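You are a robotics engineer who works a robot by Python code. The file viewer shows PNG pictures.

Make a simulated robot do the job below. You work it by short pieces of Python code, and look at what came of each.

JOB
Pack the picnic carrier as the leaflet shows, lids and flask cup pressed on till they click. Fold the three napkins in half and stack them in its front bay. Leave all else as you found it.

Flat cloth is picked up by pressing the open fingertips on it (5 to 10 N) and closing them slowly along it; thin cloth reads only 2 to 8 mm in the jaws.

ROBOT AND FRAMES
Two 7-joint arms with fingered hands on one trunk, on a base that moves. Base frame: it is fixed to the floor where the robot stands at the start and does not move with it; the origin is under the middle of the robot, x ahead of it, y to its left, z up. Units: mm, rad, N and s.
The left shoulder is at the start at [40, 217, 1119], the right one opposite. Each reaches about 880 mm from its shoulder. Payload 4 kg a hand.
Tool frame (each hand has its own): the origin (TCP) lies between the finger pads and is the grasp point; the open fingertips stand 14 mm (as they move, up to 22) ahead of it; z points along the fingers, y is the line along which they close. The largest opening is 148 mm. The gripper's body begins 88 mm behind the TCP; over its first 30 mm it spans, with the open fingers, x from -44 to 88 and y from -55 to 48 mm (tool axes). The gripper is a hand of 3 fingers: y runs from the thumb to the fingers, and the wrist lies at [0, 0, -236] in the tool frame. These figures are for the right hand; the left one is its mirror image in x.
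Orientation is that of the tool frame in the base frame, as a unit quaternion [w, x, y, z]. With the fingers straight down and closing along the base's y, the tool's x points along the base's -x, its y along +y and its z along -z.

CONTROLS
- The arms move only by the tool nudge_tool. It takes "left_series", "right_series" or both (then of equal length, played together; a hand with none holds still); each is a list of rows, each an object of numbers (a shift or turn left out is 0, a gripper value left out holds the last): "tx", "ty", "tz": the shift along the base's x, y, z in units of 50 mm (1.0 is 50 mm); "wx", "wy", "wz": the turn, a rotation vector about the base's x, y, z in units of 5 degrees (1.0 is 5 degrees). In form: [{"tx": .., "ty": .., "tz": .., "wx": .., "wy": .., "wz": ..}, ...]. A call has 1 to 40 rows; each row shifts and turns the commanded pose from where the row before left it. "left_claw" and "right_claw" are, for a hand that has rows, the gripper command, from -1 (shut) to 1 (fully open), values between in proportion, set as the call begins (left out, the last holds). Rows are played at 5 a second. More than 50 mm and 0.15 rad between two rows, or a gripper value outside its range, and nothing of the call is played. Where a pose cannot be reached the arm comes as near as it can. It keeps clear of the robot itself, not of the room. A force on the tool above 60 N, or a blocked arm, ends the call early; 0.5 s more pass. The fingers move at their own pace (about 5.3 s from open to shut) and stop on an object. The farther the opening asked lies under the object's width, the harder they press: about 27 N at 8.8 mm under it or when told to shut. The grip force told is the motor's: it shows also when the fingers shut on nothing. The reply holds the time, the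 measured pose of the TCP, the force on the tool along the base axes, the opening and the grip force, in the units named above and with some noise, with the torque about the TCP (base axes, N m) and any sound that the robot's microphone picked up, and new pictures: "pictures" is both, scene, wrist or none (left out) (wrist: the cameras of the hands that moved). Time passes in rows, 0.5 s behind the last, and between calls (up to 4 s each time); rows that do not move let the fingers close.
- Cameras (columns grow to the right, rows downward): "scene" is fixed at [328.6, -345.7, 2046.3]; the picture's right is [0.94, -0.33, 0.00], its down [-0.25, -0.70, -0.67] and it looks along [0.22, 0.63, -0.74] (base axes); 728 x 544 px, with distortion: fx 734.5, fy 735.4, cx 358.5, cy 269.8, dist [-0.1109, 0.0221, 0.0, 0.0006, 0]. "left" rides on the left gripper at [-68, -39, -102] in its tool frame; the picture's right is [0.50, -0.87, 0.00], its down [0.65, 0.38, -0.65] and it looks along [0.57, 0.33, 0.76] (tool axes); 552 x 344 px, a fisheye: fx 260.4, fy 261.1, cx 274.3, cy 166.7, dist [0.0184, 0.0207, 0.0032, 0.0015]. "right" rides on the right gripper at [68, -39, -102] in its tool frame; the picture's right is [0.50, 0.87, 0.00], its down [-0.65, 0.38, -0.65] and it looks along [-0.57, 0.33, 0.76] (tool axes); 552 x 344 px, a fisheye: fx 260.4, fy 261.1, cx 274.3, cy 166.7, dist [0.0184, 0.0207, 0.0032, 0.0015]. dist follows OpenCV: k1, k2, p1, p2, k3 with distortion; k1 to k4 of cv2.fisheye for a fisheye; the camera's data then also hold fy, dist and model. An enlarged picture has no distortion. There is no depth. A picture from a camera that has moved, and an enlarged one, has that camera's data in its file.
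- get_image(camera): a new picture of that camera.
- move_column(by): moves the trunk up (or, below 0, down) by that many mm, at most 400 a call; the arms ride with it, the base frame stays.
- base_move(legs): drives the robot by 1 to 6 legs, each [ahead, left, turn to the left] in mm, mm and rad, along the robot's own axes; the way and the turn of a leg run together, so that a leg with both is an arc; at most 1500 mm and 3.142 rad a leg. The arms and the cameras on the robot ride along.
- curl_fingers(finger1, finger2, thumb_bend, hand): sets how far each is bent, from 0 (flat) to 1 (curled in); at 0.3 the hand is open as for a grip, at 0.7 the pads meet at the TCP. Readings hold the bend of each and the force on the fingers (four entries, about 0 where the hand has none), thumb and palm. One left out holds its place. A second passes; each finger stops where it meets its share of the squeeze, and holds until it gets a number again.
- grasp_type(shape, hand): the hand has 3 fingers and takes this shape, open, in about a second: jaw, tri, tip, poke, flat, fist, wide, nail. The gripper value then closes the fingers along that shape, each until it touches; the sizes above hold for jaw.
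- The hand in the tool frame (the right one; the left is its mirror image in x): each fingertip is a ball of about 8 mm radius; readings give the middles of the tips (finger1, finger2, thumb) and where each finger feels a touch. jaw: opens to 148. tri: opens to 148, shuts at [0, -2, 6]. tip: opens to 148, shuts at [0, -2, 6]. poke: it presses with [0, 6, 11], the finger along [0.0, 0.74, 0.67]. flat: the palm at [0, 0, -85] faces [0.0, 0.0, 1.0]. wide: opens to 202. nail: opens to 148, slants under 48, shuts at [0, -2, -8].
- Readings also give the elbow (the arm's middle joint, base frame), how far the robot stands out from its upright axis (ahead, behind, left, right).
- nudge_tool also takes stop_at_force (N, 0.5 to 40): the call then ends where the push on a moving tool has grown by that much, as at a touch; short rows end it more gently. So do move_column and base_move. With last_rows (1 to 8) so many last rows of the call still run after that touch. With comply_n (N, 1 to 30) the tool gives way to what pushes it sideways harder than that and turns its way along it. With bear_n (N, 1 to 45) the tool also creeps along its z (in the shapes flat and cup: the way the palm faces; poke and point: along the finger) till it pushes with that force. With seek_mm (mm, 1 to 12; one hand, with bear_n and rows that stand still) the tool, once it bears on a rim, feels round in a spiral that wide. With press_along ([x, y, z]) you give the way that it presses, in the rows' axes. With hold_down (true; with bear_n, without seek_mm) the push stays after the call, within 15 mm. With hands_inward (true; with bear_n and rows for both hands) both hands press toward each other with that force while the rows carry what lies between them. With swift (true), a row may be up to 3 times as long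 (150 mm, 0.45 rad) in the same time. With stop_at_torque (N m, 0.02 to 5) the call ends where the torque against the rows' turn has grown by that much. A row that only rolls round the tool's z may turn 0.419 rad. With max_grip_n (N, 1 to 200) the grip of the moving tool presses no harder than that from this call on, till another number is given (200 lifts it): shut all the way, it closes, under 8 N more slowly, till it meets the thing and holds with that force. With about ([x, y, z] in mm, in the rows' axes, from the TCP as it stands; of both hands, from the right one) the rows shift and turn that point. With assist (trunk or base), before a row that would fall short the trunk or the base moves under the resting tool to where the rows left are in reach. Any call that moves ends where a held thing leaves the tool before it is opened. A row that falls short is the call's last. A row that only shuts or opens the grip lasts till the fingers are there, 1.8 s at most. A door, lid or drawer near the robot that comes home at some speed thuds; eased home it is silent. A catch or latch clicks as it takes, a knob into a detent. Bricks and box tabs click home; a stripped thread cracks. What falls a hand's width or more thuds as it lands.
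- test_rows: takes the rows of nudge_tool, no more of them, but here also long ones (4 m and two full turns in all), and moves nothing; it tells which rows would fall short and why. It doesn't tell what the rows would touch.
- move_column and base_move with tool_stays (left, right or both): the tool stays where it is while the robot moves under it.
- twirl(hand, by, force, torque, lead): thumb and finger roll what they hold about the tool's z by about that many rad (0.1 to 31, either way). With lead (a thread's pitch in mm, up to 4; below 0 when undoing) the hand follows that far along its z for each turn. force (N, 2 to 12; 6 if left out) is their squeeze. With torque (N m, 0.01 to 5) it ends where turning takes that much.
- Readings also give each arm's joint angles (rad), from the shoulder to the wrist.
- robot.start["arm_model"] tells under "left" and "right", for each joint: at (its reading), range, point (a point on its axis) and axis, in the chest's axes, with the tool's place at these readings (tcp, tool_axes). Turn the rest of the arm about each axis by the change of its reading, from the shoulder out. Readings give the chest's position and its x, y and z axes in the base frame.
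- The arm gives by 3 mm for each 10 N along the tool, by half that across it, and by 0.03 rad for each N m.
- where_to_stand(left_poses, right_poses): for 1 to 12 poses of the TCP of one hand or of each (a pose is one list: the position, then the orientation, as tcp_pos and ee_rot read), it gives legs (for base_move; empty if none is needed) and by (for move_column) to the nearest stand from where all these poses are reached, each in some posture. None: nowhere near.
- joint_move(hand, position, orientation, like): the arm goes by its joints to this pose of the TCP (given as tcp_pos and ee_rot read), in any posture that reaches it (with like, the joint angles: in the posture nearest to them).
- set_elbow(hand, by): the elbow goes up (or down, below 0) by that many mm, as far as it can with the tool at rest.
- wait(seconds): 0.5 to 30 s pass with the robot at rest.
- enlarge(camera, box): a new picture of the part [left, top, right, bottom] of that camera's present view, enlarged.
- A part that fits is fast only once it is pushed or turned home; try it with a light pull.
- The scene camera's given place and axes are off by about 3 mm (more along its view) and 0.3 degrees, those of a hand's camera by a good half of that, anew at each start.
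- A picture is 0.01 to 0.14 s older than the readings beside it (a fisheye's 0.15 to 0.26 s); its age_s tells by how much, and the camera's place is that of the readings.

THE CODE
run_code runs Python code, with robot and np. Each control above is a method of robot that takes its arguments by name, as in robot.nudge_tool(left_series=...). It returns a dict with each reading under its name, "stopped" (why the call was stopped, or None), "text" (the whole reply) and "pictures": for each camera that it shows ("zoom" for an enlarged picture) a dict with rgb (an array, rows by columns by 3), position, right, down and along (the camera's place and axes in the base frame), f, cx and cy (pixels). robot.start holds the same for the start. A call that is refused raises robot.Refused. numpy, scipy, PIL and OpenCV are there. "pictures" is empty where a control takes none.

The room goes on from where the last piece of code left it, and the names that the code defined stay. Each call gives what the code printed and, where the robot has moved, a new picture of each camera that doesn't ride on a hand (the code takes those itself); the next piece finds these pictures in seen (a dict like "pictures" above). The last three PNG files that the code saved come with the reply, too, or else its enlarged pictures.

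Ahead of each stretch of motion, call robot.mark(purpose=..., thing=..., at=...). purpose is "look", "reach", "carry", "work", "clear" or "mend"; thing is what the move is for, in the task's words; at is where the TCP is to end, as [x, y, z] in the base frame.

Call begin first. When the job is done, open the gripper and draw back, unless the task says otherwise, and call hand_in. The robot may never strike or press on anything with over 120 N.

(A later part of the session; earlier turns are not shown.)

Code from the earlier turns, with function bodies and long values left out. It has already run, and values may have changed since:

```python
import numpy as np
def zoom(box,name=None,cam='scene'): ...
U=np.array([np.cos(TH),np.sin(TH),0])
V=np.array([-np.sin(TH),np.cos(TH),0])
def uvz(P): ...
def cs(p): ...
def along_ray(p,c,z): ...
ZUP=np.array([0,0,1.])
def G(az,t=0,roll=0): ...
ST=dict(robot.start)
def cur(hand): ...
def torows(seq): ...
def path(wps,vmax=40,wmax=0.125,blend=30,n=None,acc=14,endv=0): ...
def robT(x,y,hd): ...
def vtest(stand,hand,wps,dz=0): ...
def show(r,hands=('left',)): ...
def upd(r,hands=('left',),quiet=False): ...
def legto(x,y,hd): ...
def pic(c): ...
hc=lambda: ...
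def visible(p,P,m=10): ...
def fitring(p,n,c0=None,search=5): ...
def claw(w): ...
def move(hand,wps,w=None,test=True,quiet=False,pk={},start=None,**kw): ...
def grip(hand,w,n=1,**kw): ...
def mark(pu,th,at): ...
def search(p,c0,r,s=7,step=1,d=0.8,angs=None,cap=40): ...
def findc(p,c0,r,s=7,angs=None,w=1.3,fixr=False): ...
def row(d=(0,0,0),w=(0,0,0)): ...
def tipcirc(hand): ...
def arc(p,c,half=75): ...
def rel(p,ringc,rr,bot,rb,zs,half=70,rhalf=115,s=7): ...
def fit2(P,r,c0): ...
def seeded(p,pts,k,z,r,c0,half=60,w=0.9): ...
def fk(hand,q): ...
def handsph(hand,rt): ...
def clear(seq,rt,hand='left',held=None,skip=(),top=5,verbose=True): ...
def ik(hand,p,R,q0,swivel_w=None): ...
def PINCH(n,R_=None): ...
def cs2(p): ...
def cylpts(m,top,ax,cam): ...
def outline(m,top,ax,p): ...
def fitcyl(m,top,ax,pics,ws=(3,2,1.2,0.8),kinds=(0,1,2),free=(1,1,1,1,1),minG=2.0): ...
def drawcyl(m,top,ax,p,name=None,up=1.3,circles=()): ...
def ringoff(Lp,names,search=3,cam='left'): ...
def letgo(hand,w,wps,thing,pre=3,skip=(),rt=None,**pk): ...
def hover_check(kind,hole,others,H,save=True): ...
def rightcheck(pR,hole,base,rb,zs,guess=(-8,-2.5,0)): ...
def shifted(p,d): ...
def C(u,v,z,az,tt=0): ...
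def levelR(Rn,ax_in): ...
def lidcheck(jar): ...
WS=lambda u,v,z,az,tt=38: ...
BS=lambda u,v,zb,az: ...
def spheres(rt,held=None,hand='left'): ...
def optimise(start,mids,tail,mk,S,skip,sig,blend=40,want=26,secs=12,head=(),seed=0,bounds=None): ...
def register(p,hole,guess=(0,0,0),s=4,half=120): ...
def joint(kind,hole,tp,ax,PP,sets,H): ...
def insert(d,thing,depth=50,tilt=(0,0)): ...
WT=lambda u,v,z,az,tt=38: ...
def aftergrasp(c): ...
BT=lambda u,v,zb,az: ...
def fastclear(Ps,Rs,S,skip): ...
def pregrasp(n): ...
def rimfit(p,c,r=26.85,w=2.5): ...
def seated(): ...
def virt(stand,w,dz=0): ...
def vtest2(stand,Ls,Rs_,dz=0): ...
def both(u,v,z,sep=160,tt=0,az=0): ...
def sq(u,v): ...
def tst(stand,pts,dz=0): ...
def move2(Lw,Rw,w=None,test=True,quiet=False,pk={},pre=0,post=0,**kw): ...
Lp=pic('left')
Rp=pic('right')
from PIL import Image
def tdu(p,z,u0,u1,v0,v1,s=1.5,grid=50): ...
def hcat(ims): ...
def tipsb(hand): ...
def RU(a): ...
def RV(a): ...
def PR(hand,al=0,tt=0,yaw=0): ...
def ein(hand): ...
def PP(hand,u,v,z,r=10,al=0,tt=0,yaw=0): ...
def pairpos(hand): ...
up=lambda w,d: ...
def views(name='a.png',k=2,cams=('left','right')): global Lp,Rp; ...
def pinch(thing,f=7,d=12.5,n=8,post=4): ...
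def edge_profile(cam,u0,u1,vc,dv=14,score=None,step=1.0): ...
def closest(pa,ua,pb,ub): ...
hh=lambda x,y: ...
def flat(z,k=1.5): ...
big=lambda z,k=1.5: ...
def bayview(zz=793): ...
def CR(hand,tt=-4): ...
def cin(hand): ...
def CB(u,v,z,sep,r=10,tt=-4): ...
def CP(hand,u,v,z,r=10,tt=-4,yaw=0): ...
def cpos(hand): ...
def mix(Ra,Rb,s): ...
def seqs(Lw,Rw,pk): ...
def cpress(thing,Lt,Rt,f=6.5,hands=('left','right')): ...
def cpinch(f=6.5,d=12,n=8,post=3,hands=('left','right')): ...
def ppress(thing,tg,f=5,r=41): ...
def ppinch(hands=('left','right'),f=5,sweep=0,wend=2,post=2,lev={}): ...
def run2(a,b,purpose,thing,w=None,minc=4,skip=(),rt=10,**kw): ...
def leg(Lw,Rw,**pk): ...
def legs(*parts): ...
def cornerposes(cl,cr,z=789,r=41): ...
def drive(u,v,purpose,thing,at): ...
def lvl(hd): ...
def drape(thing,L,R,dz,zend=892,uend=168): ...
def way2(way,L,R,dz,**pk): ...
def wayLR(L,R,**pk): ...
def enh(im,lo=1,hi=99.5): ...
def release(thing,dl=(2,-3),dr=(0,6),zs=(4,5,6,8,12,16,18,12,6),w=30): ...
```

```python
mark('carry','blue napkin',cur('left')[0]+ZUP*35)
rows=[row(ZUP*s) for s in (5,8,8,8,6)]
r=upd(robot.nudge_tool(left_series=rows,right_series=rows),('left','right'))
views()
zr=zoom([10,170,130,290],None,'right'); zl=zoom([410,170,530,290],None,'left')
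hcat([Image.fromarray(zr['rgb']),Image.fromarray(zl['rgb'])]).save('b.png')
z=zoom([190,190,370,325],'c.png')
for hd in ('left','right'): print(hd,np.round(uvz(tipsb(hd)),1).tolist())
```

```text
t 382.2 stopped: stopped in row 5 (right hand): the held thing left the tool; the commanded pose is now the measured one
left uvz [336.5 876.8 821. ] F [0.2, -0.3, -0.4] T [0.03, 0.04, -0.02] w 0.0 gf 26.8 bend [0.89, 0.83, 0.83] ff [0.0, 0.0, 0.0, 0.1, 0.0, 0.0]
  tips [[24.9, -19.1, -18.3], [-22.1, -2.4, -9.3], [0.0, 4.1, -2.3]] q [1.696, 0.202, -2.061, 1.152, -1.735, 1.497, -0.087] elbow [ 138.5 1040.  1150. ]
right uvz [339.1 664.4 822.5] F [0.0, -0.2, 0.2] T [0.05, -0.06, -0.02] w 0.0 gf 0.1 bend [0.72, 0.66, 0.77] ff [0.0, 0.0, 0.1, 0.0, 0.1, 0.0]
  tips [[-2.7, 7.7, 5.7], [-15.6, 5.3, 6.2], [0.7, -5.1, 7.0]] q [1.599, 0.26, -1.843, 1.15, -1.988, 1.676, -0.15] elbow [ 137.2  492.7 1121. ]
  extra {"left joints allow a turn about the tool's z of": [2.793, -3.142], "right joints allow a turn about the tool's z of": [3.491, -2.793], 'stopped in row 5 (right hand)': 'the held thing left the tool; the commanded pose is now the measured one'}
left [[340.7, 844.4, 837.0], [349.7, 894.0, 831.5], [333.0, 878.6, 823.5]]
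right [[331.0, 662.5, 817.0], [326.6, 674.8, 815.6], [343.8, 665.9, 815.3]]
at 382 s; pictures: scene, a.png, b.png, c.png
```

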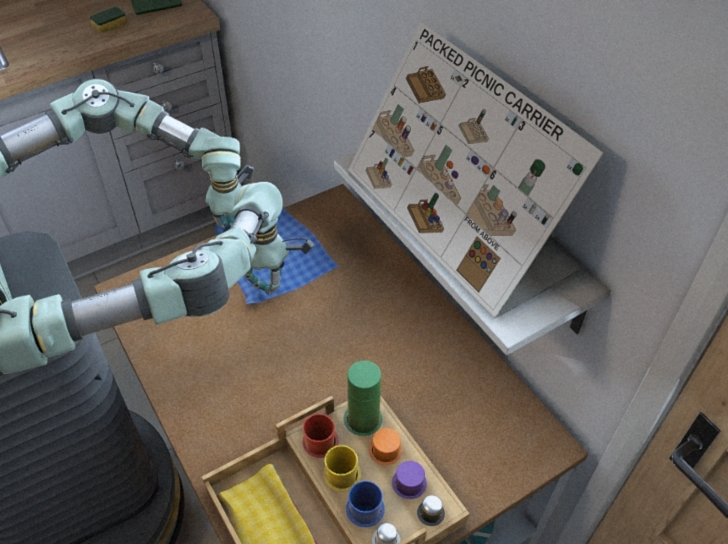

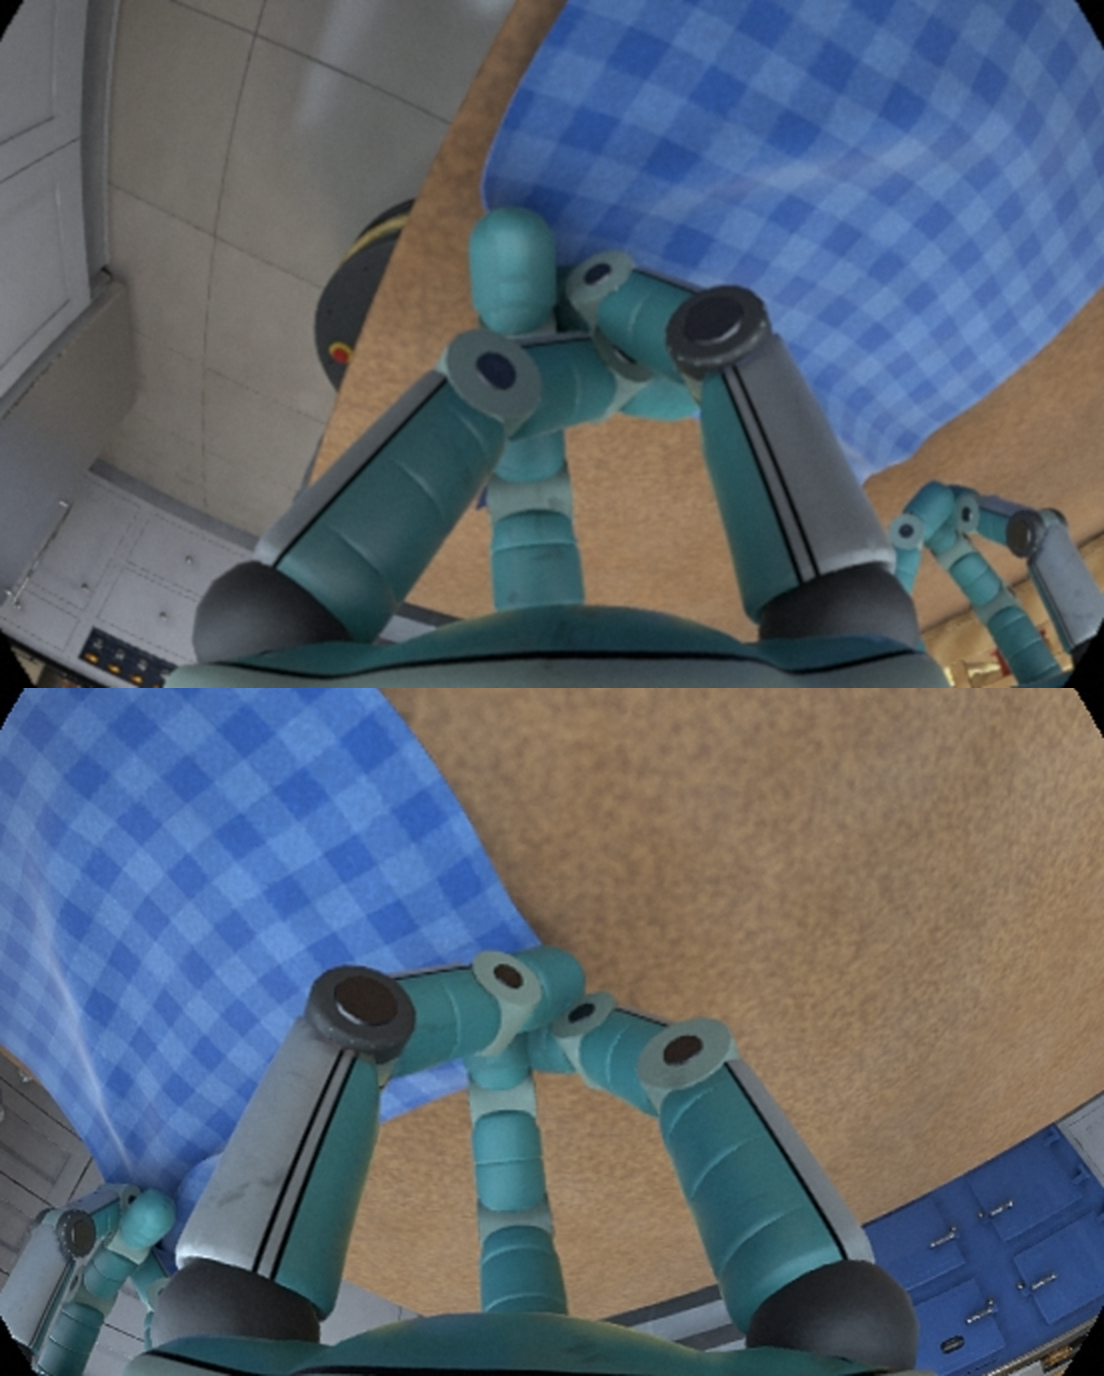

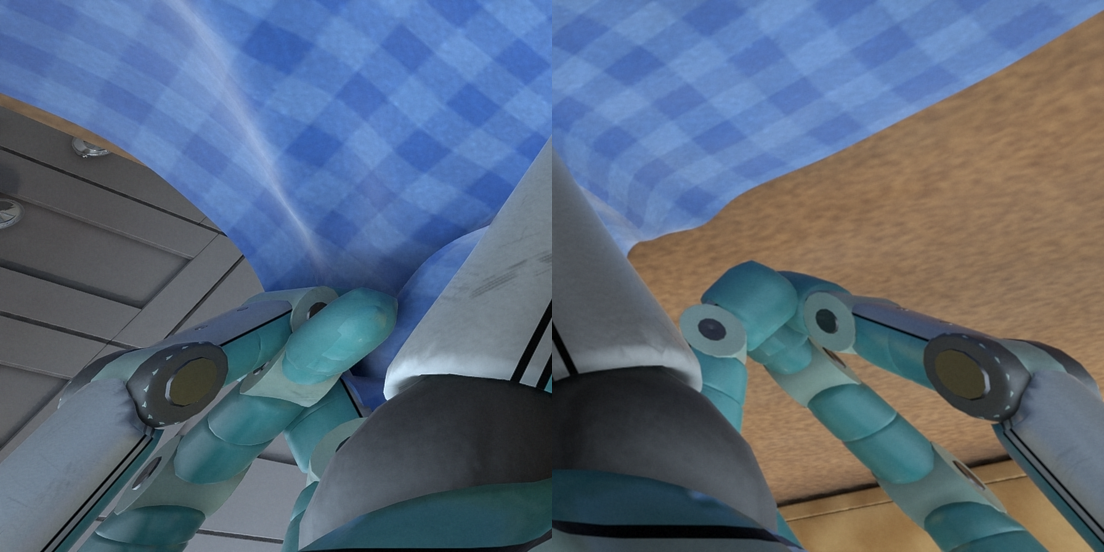

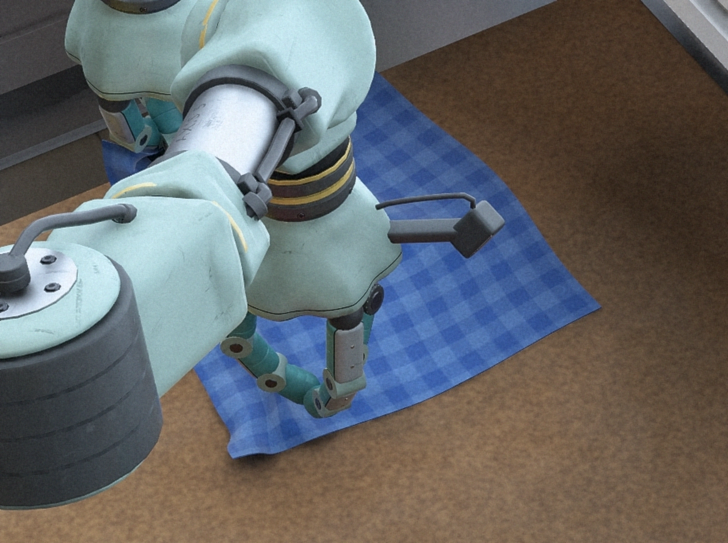

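```python
z=zoom([190,190,370,325],None); zs=cs2(z)
hcat([tdu(zs,783,230,560,610,940,2,20)]).save('a.png')
hcat([tdu(Lp,783,230,480,610,940,2,20),tdu(Rp,783,230,480,610,940,2,20)]).save('b.png')
hcat([Image.fromarray(zoom([200,205,260,250])['rgb']),Image.fromarray(zoom([230,275,290,320])['rgb'])]).save('c.png')
```

```text
at 382 s; pictures: a.png, b.png, c.png
```

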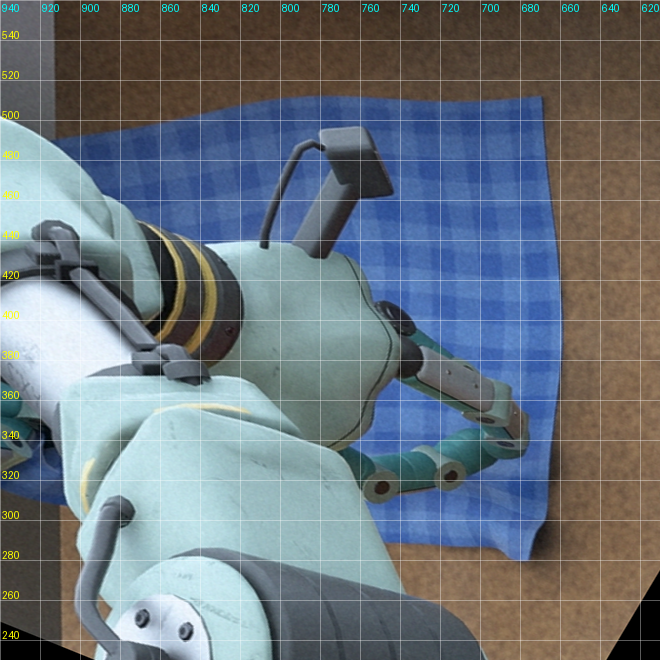

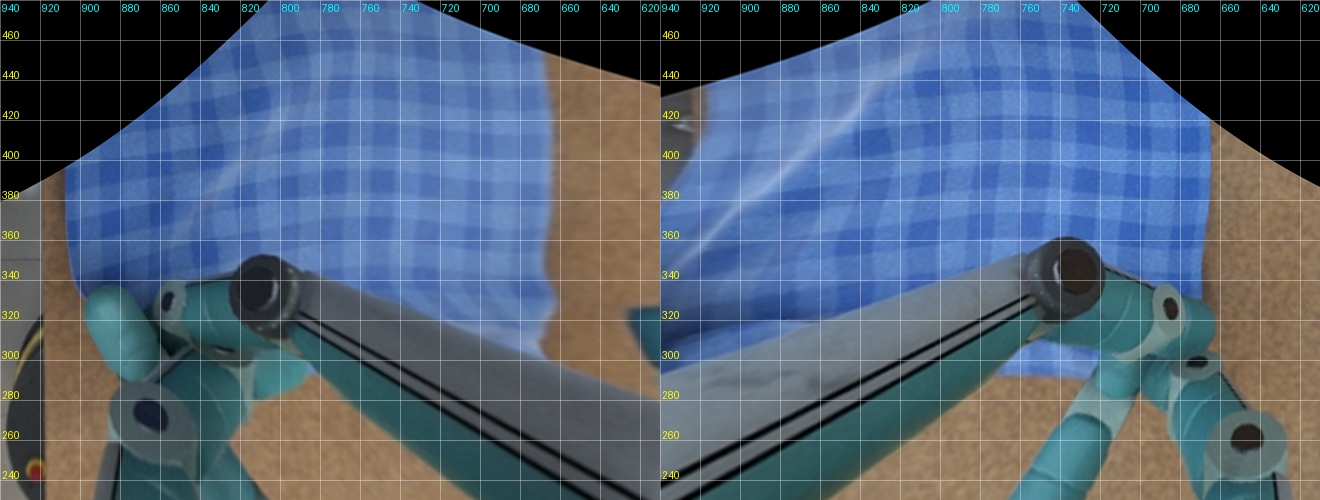

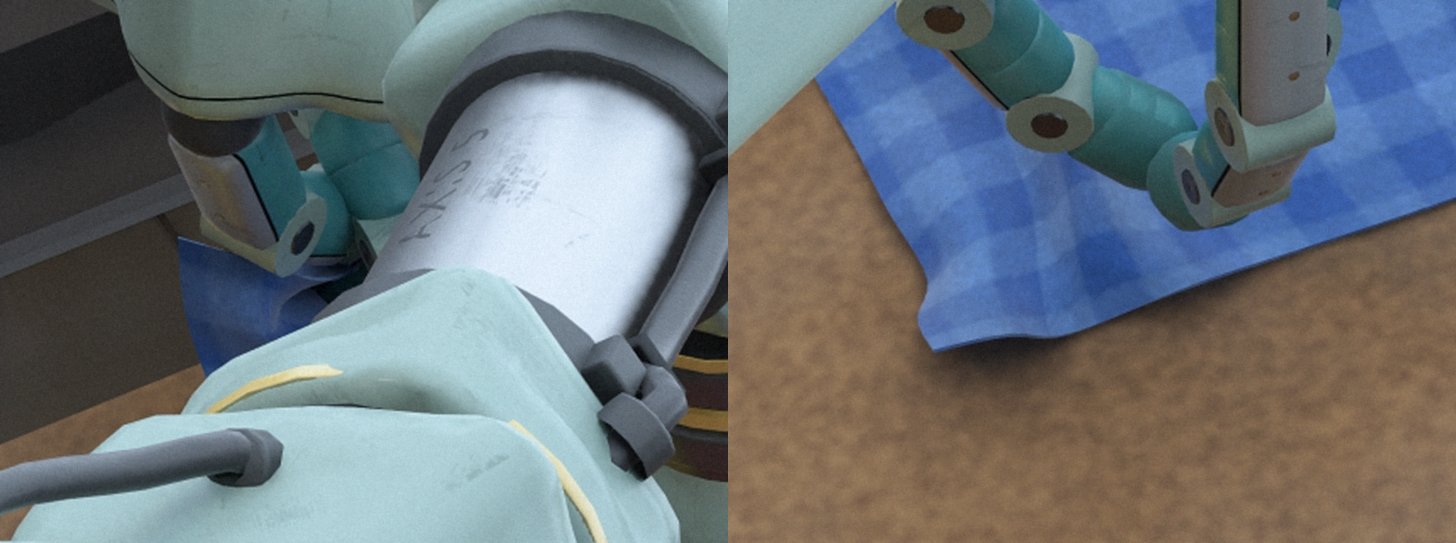

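```python
W=PP('right',302,688,822,33,4)
seq=path([cur('right'),(cur('right')[0]*0.5+W[0]*0.5+ZUP*8,W[1]),W],vmax=8,acc=6,blend=10,n=8)
mark('mend','blue napkin',W[0])
r=upd(robot.nudge_tool(right_series=torows(seq),right_claw=claw(50)),('right',))
views()
print(np.round(uvz(tipsb('right')),1).tolist())
hcat([tdu(Lp,783,240,380,630,770,4,10),tdu(Rp,783,240,380,630,770,4,10)]).save('b.png')
hcat([Image.fromarray(zoom([10,150,130,270],None,'right')['rgb']),Image.fromarray(zoom([200,205,260,250])['rgb'])]).save('c.png')
```

```text
t 384.3 stopped: None
right uvz [302.3 672.1 829.5] F [0.7, 0.0, 0.4] T [0.02, 0.1, 0.0] w 49.8 gf 0.1 bend [0.56, 0.56, 0.57] ff [0.0, 0.0, 0.0, 0.0, 0.0, 0.0]
  tips [[29.0, 16.1, 6.0], [-29.0, 17.4, 5.7], [0.5, -32.8, 6.3]] q [1.621, 0.326, -1.831, 1.382, -2.026, 1.672, 0.019] elbow [ 132.7  470.1 1129. ]
  extra {"right joints allow a turn about the tool's z of": [3.316, -2.967]}
[[302.9, 638.6, 825.8], [272.7, 688.1, 822.5], [330.9, 687.6, 822.2]]
at 384 s; pictures: scene, a.png, b.png, c.png
```

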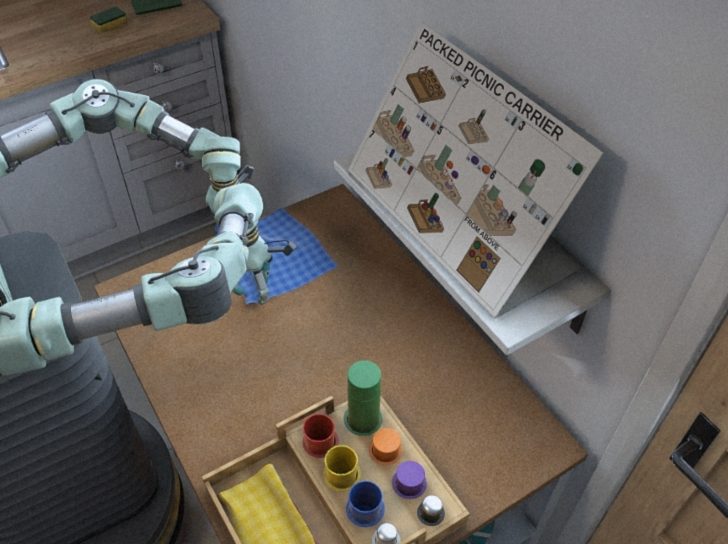

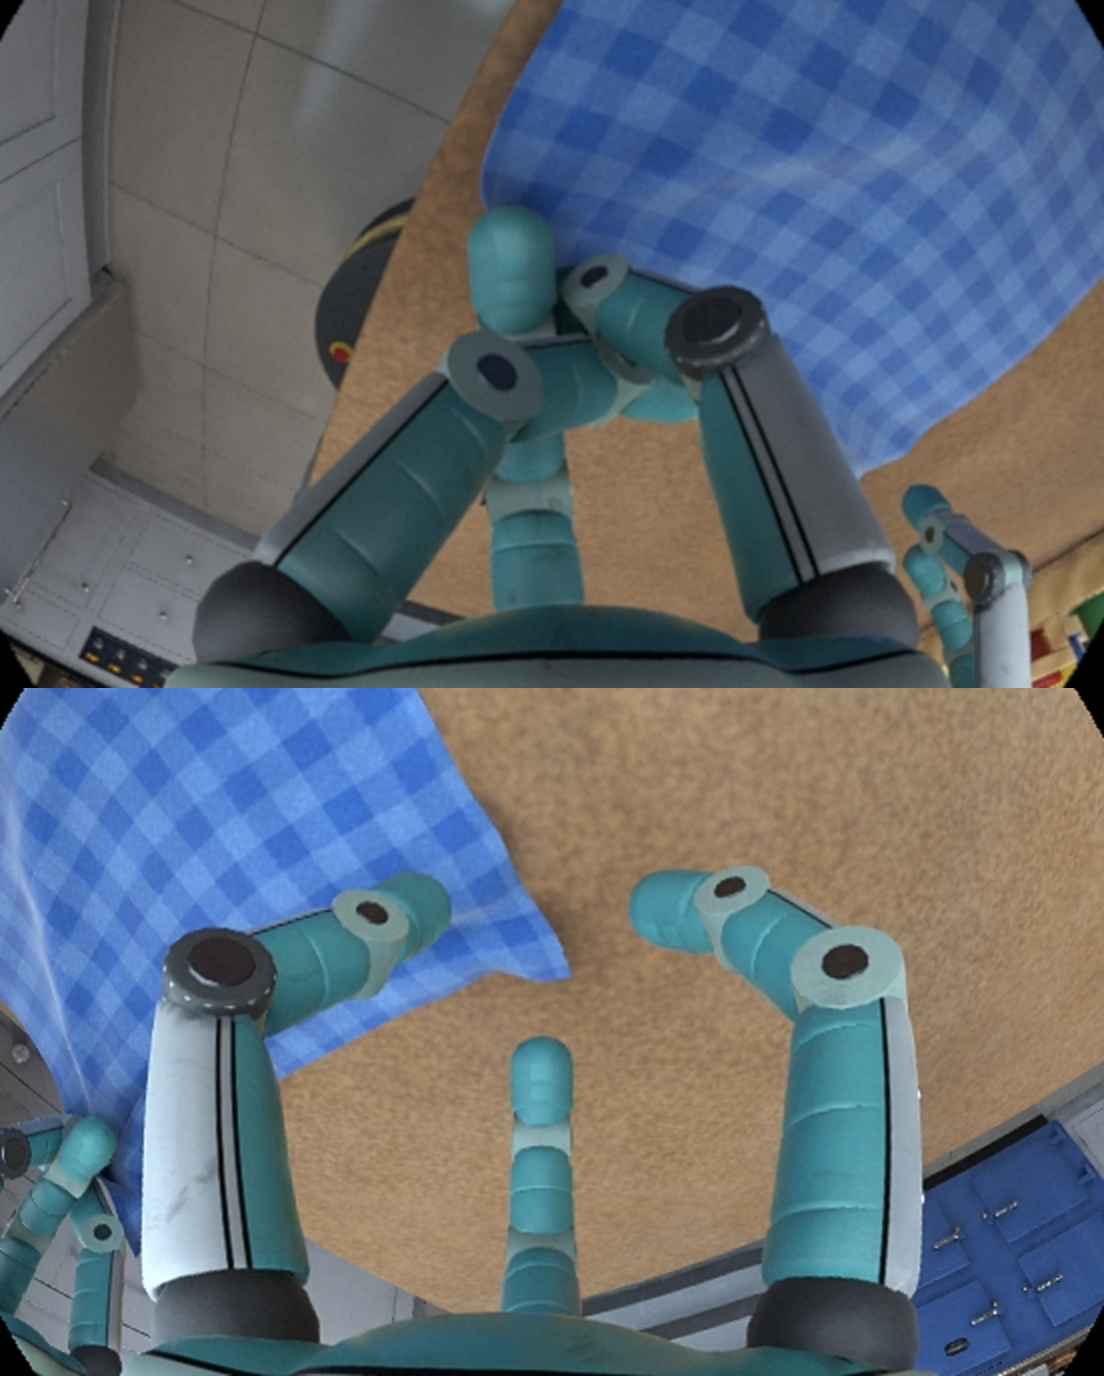

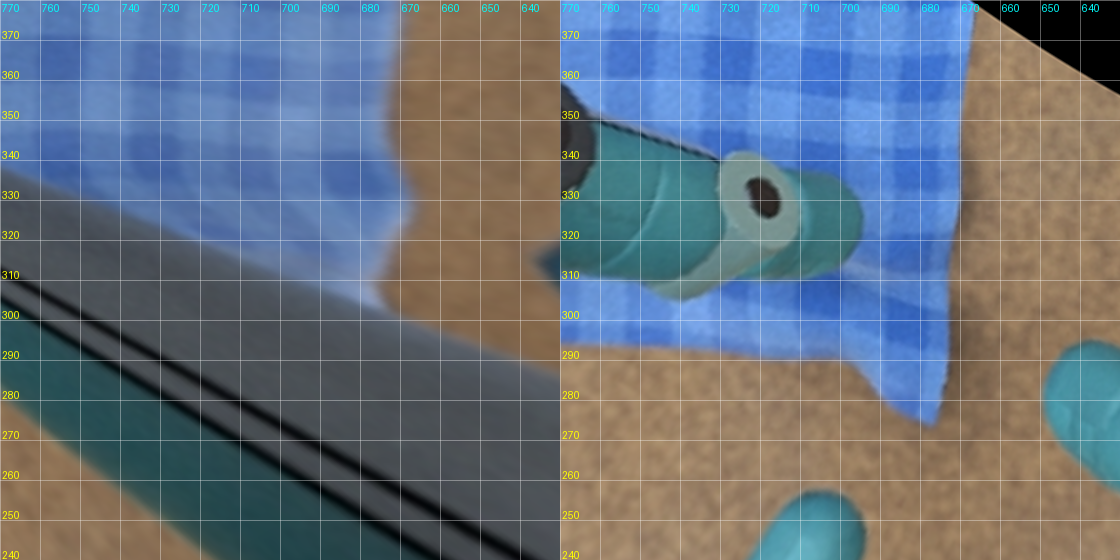

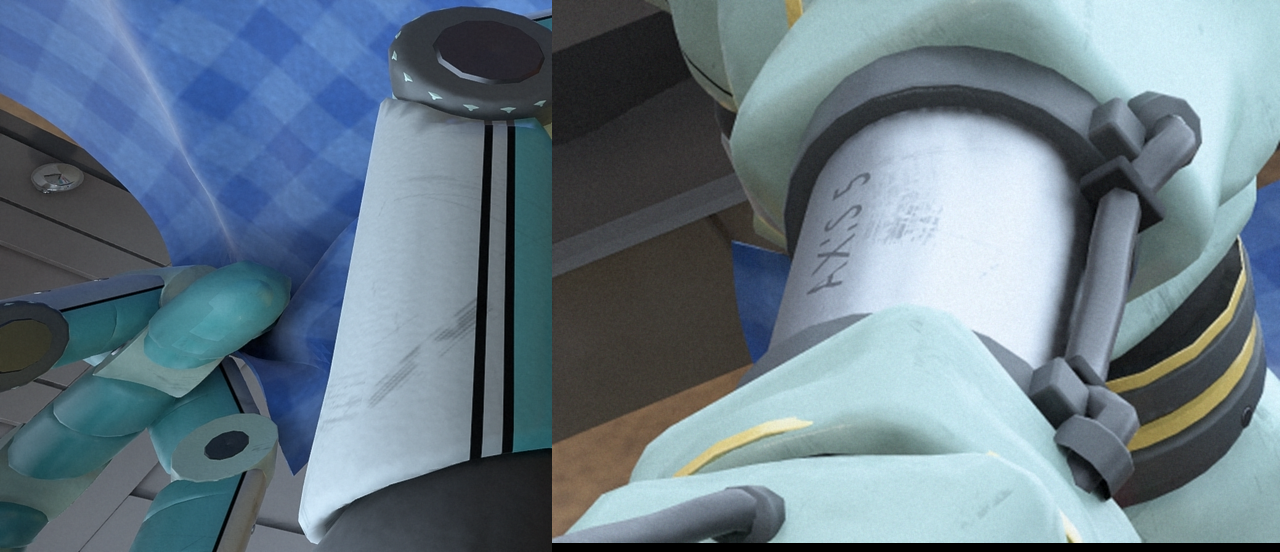

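```python
zs2=zoom([235,280,275,310],None); zr=zoom([225,95,305,175],None,'right')
hcat([Image.fromarray(zs2['rgb']),Image.fromarray(zr['rgb'])]).save('a.png')
print(zs2['rgb'].shape,zr['rgb'].shape, np.round(uvz(np.array(zr['position'])),1))
```

```text
(543, 728, 3) (552, 552, 3) [369.4 640.5 934.2]
at 384 s; pictures: a.png
```

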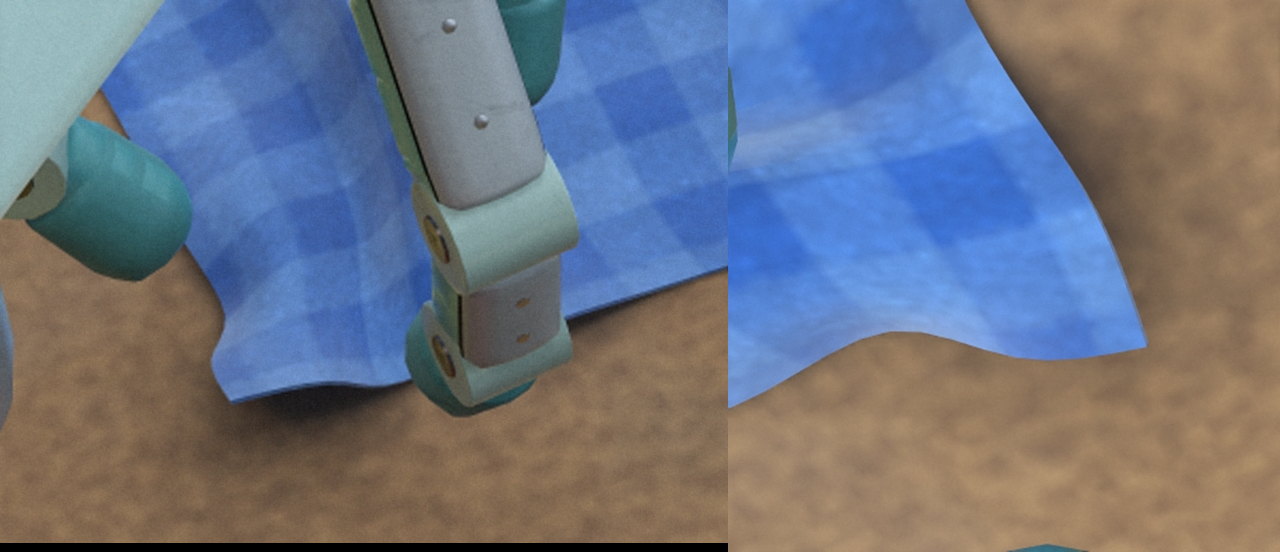

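```python
S2=cs2(zs2)
def Rc(x,y): return (x-728,y)
R2=dict(zr); R2['position']=np.array(zr['position'])-3.3*U
print('corner',closest(S2,(231,402),R2,Rc(1146,346)))
def tri_curve(rpts,spts):
    sp=np.array(spts,float); t=np.linspace(0,len(sp)-1,200); fine=np.c_[np.interp(t,range(len(sp)),sp[:,0]),np.interp(t,range(len(sp)),sp[:,1])]
    for q in rpts:
        best=min((closest(S2,tuple(f),R2,Rc(*q)) for f in fine),key=lambda c:c[1]); print(q,best)
print('near edge'); tri_curve([(1100,355),(1050,359),(1000,352),(950,338),(900,331),(850,343),(780,380)],[(231,402),(211,362),(222,335),(224,318),(213,285),(190,248),(128,135)])
print('side edge'); tri_curve([(1125,290),(1100,225),(1070,165),(1030,100),(990,35)],[(231,402),(280,390),(320,383),(360,388),(405,383),(565,318)])
# dark square corners
print(closest(S2,(222,335),R2,Rc(950,338)))
```

```text
corner (array([276.3, 672.8, 791.2]), np.float64(3.6))
near edge
(1100, 355) (array([277.7, 678.2, 793.2]), np.float64(0.0))
(1050, 359) (array([281.5, 681.8, 795.9]), np.float64(0.0))
(1000, 352) (array([282.9, 686.5, 792.6]), np.float64(0.1))
(950, 338) (array([284.3, 691.3, 788.1]), np.float64(0.0))
(900, 331) (array([285.6, 696.5, 784.3]), np.float64(0.1))
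(850, 343) (array([286.3, 702.2, 782.9]), np.float64(0.0))
(780, 380) (array([286.5, 710.8, 783. ]), np.float64(0.2))
side edge
(1125, 290) (array([279.2, 674. , 786.9]), np.float64(0.1))
(1100, 225) (array([286.6, 672.6, 786.4]), np.float64(0.0))
(1070, 165) (array([292.6, 672.4, 783.9]), np.float64(0.0))
(1030, 100) (array([298.1, 673.4, 778.6]), np.float64(0.1))
(990, 35) (array([304.4, 673.9, 775.1]), np.float64(0.0))
(array([282.8, 691.5, 783.3]), np.float64(3.3))
at 384 s; pictures: none, as the robot has not moved
```

```python
def lightpinch(hd,u,v,z=789.6,r=33,sweep=3,wend=2,yaw=0,purpose='mend',thing='blue napkin'):
    W=PP(hd,u,v,z,r,4,0,yaw)
    mark(purpose,thing,W[0])
    seq=path([cur(hd),(W[0]+ZUP*16,W[1]),W],vmax=12,acc=8,blend=8)
    upd(robot.nudge_tool(**{hd+'_series':torows(seq)}),(hd,)); print(np.round(uvz(tipsb(hd)),1).tolist())
def lightclose(hd,sweep=3,wend=2):
    w0=ST[hd+'_grip_width']; n=int(round((w0-wend)/28/0.2)); p,R=cur(hd); e=R@ein(hd); a_=np.cross(e,ZUP); a_*=np.sign(a_@U)/np.linalg.norm(a_)
    e=e-ZUP*(e@ZUP); d=(e*(w0-wend)/4+a_*sweep-ZUP*0.6)/n
    upd(robot.nudge_tool(**{hd+'_series':[row(d)]*n+[row()]*2,hd+'_claw':claw(wend)}),(hd,)); print(np.round(uvz(tipsb(hd)),1).tolist())
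lightpinch('right',294,683)
views()
```

```text
t 385.9 stopped: None
right uvz [293.4 666.8 796.9] F [0.6, -0.3, 1.4] T [-0.01, -0.06, -0.02] w 49.8 gf 0.1 bend [0.56, 0.56, 0.57] ff [0.0, 0.0, 0.0, 0.0, 0.0, 0.0]
  tips [[29.0, 16.1, 6.0], [-29.0, 17.4, 5.7], [0.5, -32.8, 6.3]] q [1.564, 0.344, -1.84, 1.405, -2.053, 1.623, 0.058] elbow [ 131.3  463.2 1108. ]
  extra {"right joints allow a turn about the tool's z of": [3.316, -3.142]}
[[293.9, 633.4, 793.1], [263.8, 682.8, 790.2], [322.0, 682.4, 789.5]]
at 386 s; pictures: scene, a.png
```

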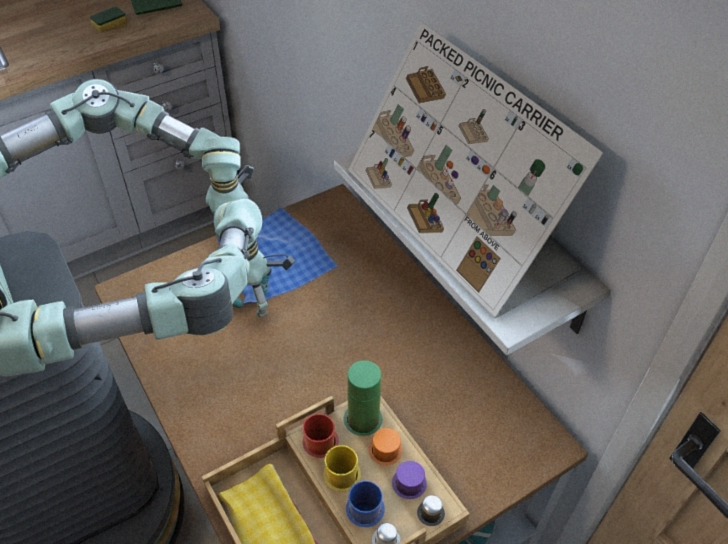

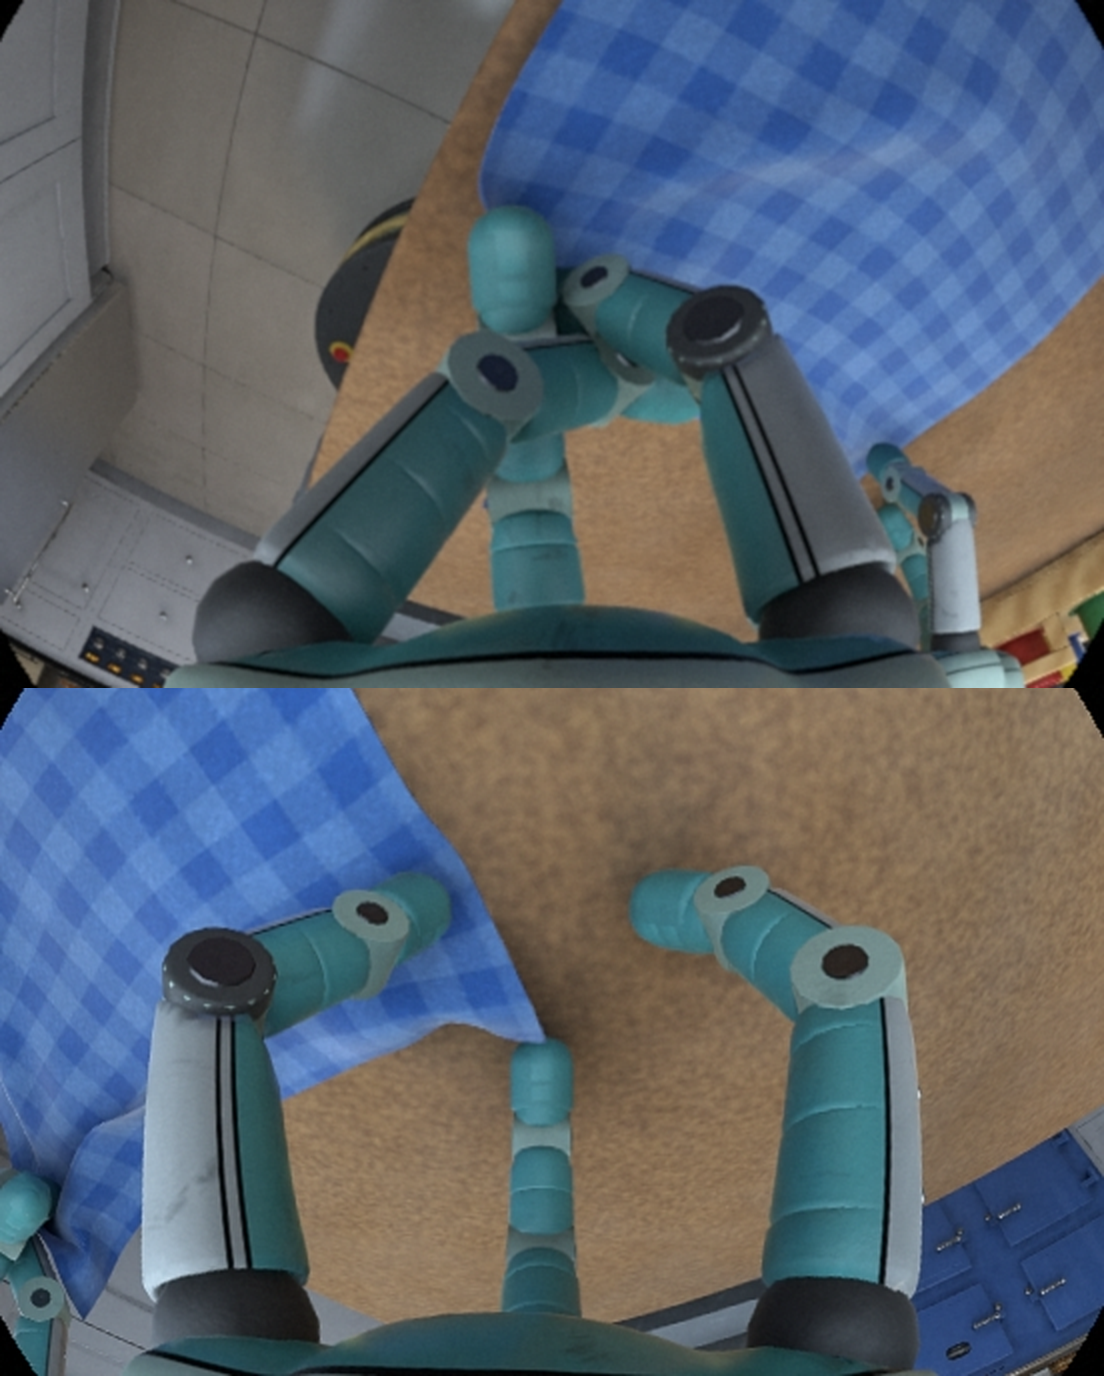

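```python
lightclose('right',sweep=5)
views()
hcat([Image.fromarray(zoom([410,180,500,270],None,'left')['rgb']),Image.fromarray(zoom([235,280,275,310])['rgb'])]).save('b.png')
```

```text
t 388.9 stopped: None
right uvz [297.7 678.1 797. ] F [-1.4, -2.1, 4.0] T [0.03, -0.01, 0.02] w 0.0 gf 27.1 bend [0.71, 0.7, 0.69] ff [0.0, 0.1, 0.1, 0.0, 0.1, 0.0]
  tips [[4.0, 1.9, 7.5], [-4.8, 4.7, 7.0], [0.2, -9.4, 6.7]] q [1.56, 0.307, -1.838, 1.358, -2.042, 1.628, 0.044] elbow [ 133.9  476.  1107. ]
  extra {'left_mean force': [0.17, -0.45, -0.24], 'right_mean force': [-2.22, -1.15, 5.0], "right joints allow a turn about the tool's z of": [3.316, -2.967]}
[[298.1, 673.2, 789.8], [291.2, 679.5, 789.9], [305.9, 682.2, 790.0]]
at 389 s; pictures: scene, a.png, b.png
```

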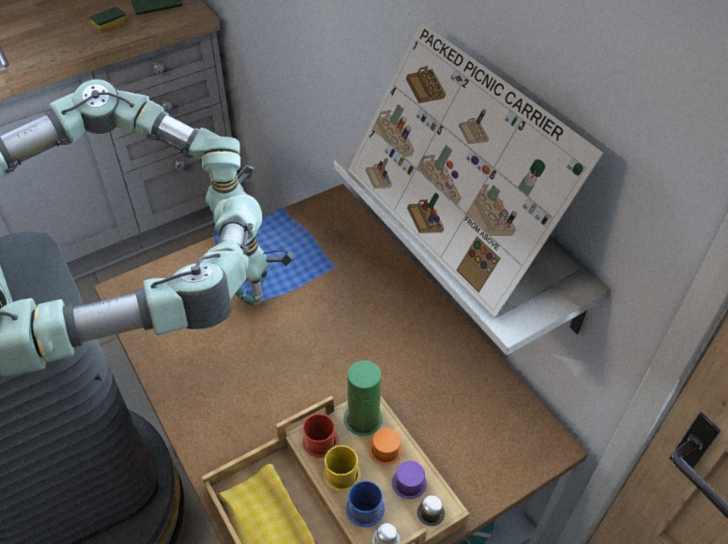

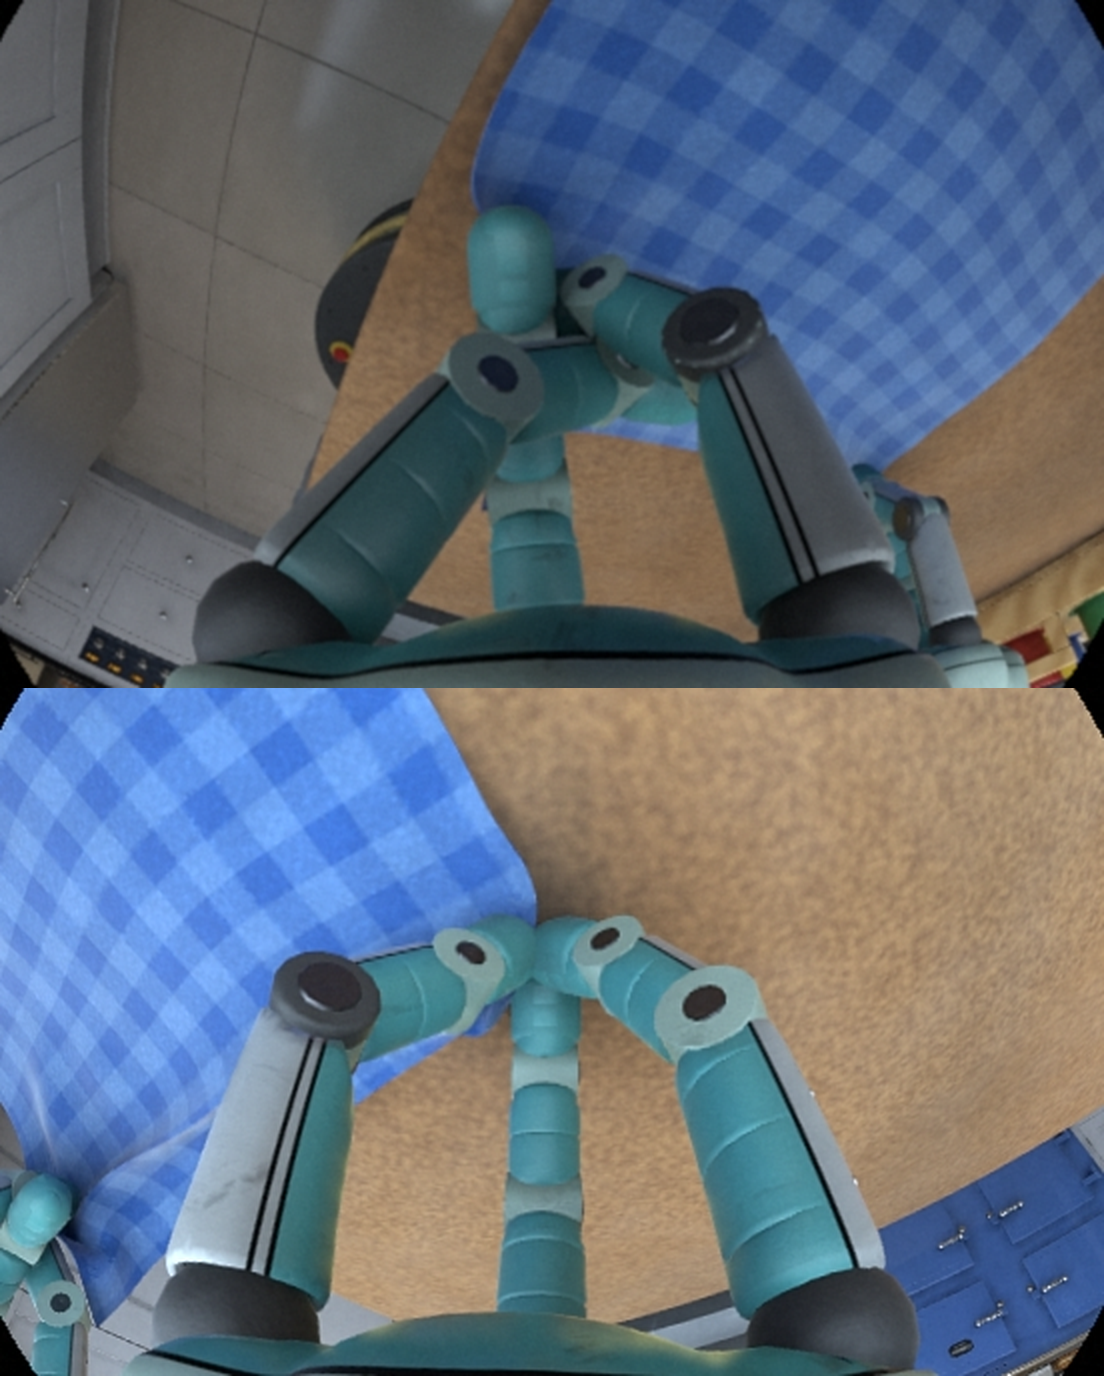

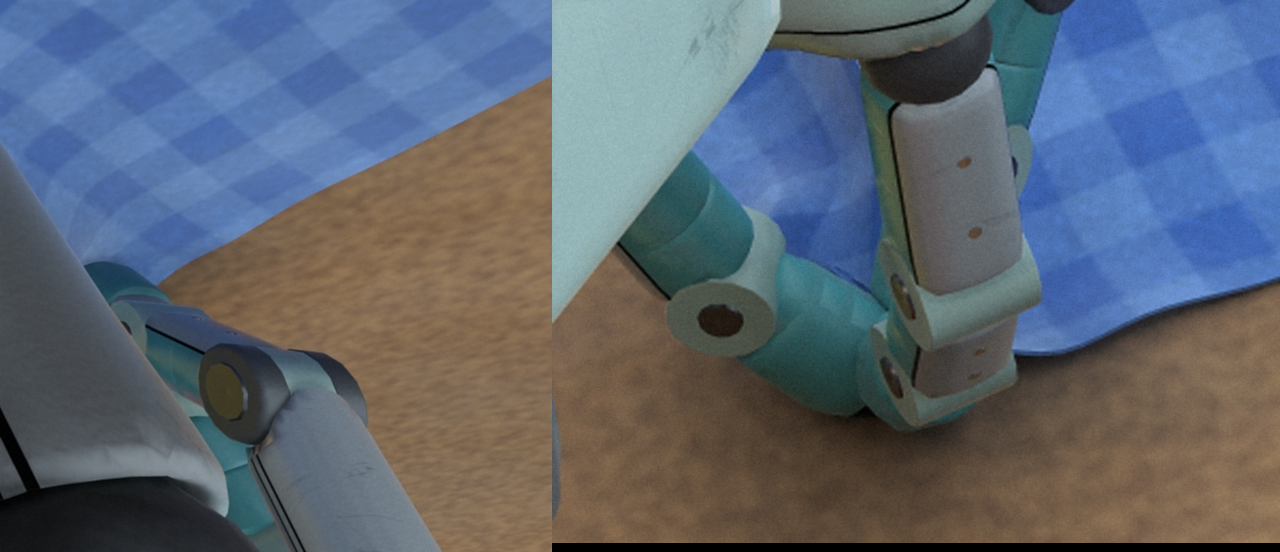

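```python
mark('carry','blue napkin',cur('right')[0]+ZUP*30)
r=upd(robot.nudge_tool(right_series=[row(ZUP*s) for s in (4,6,8,7,5)]),('right',))
views()
hcat([Image.fromarray(zoom([410,180,500,270],None,'left')['rgb']),Image.fromarray(zoom([225,270,285,315])['rgb'])]).save('b.png')
```

```text
t 391.1 stopped: None
right uvz [298.3 678.5 825.5] F [0.5, 0.5, -0.3] T [-0.09, 0.06, -0.01] w 0.0 gf 10.0 bend [0.7, 0.73, 0.71] ff [0.1, 0.0, 0.0, 0.0, 0.0, 0.1]
  tips [[7.3, -2.5, 7.1], [3.8, 6.8, 3.7], [0.6, -5.8, 3.7]] q [1.614, 0.316, -1.831, 1.382, -2.021, 1.669, 0.031] elbow [ 133.3  473.1 1126. ]
  extra {"right joints allow a turn about the tool's z of": [3.316, -2.967]}
at 391 s; pictures: scene, a.png, b.png
```

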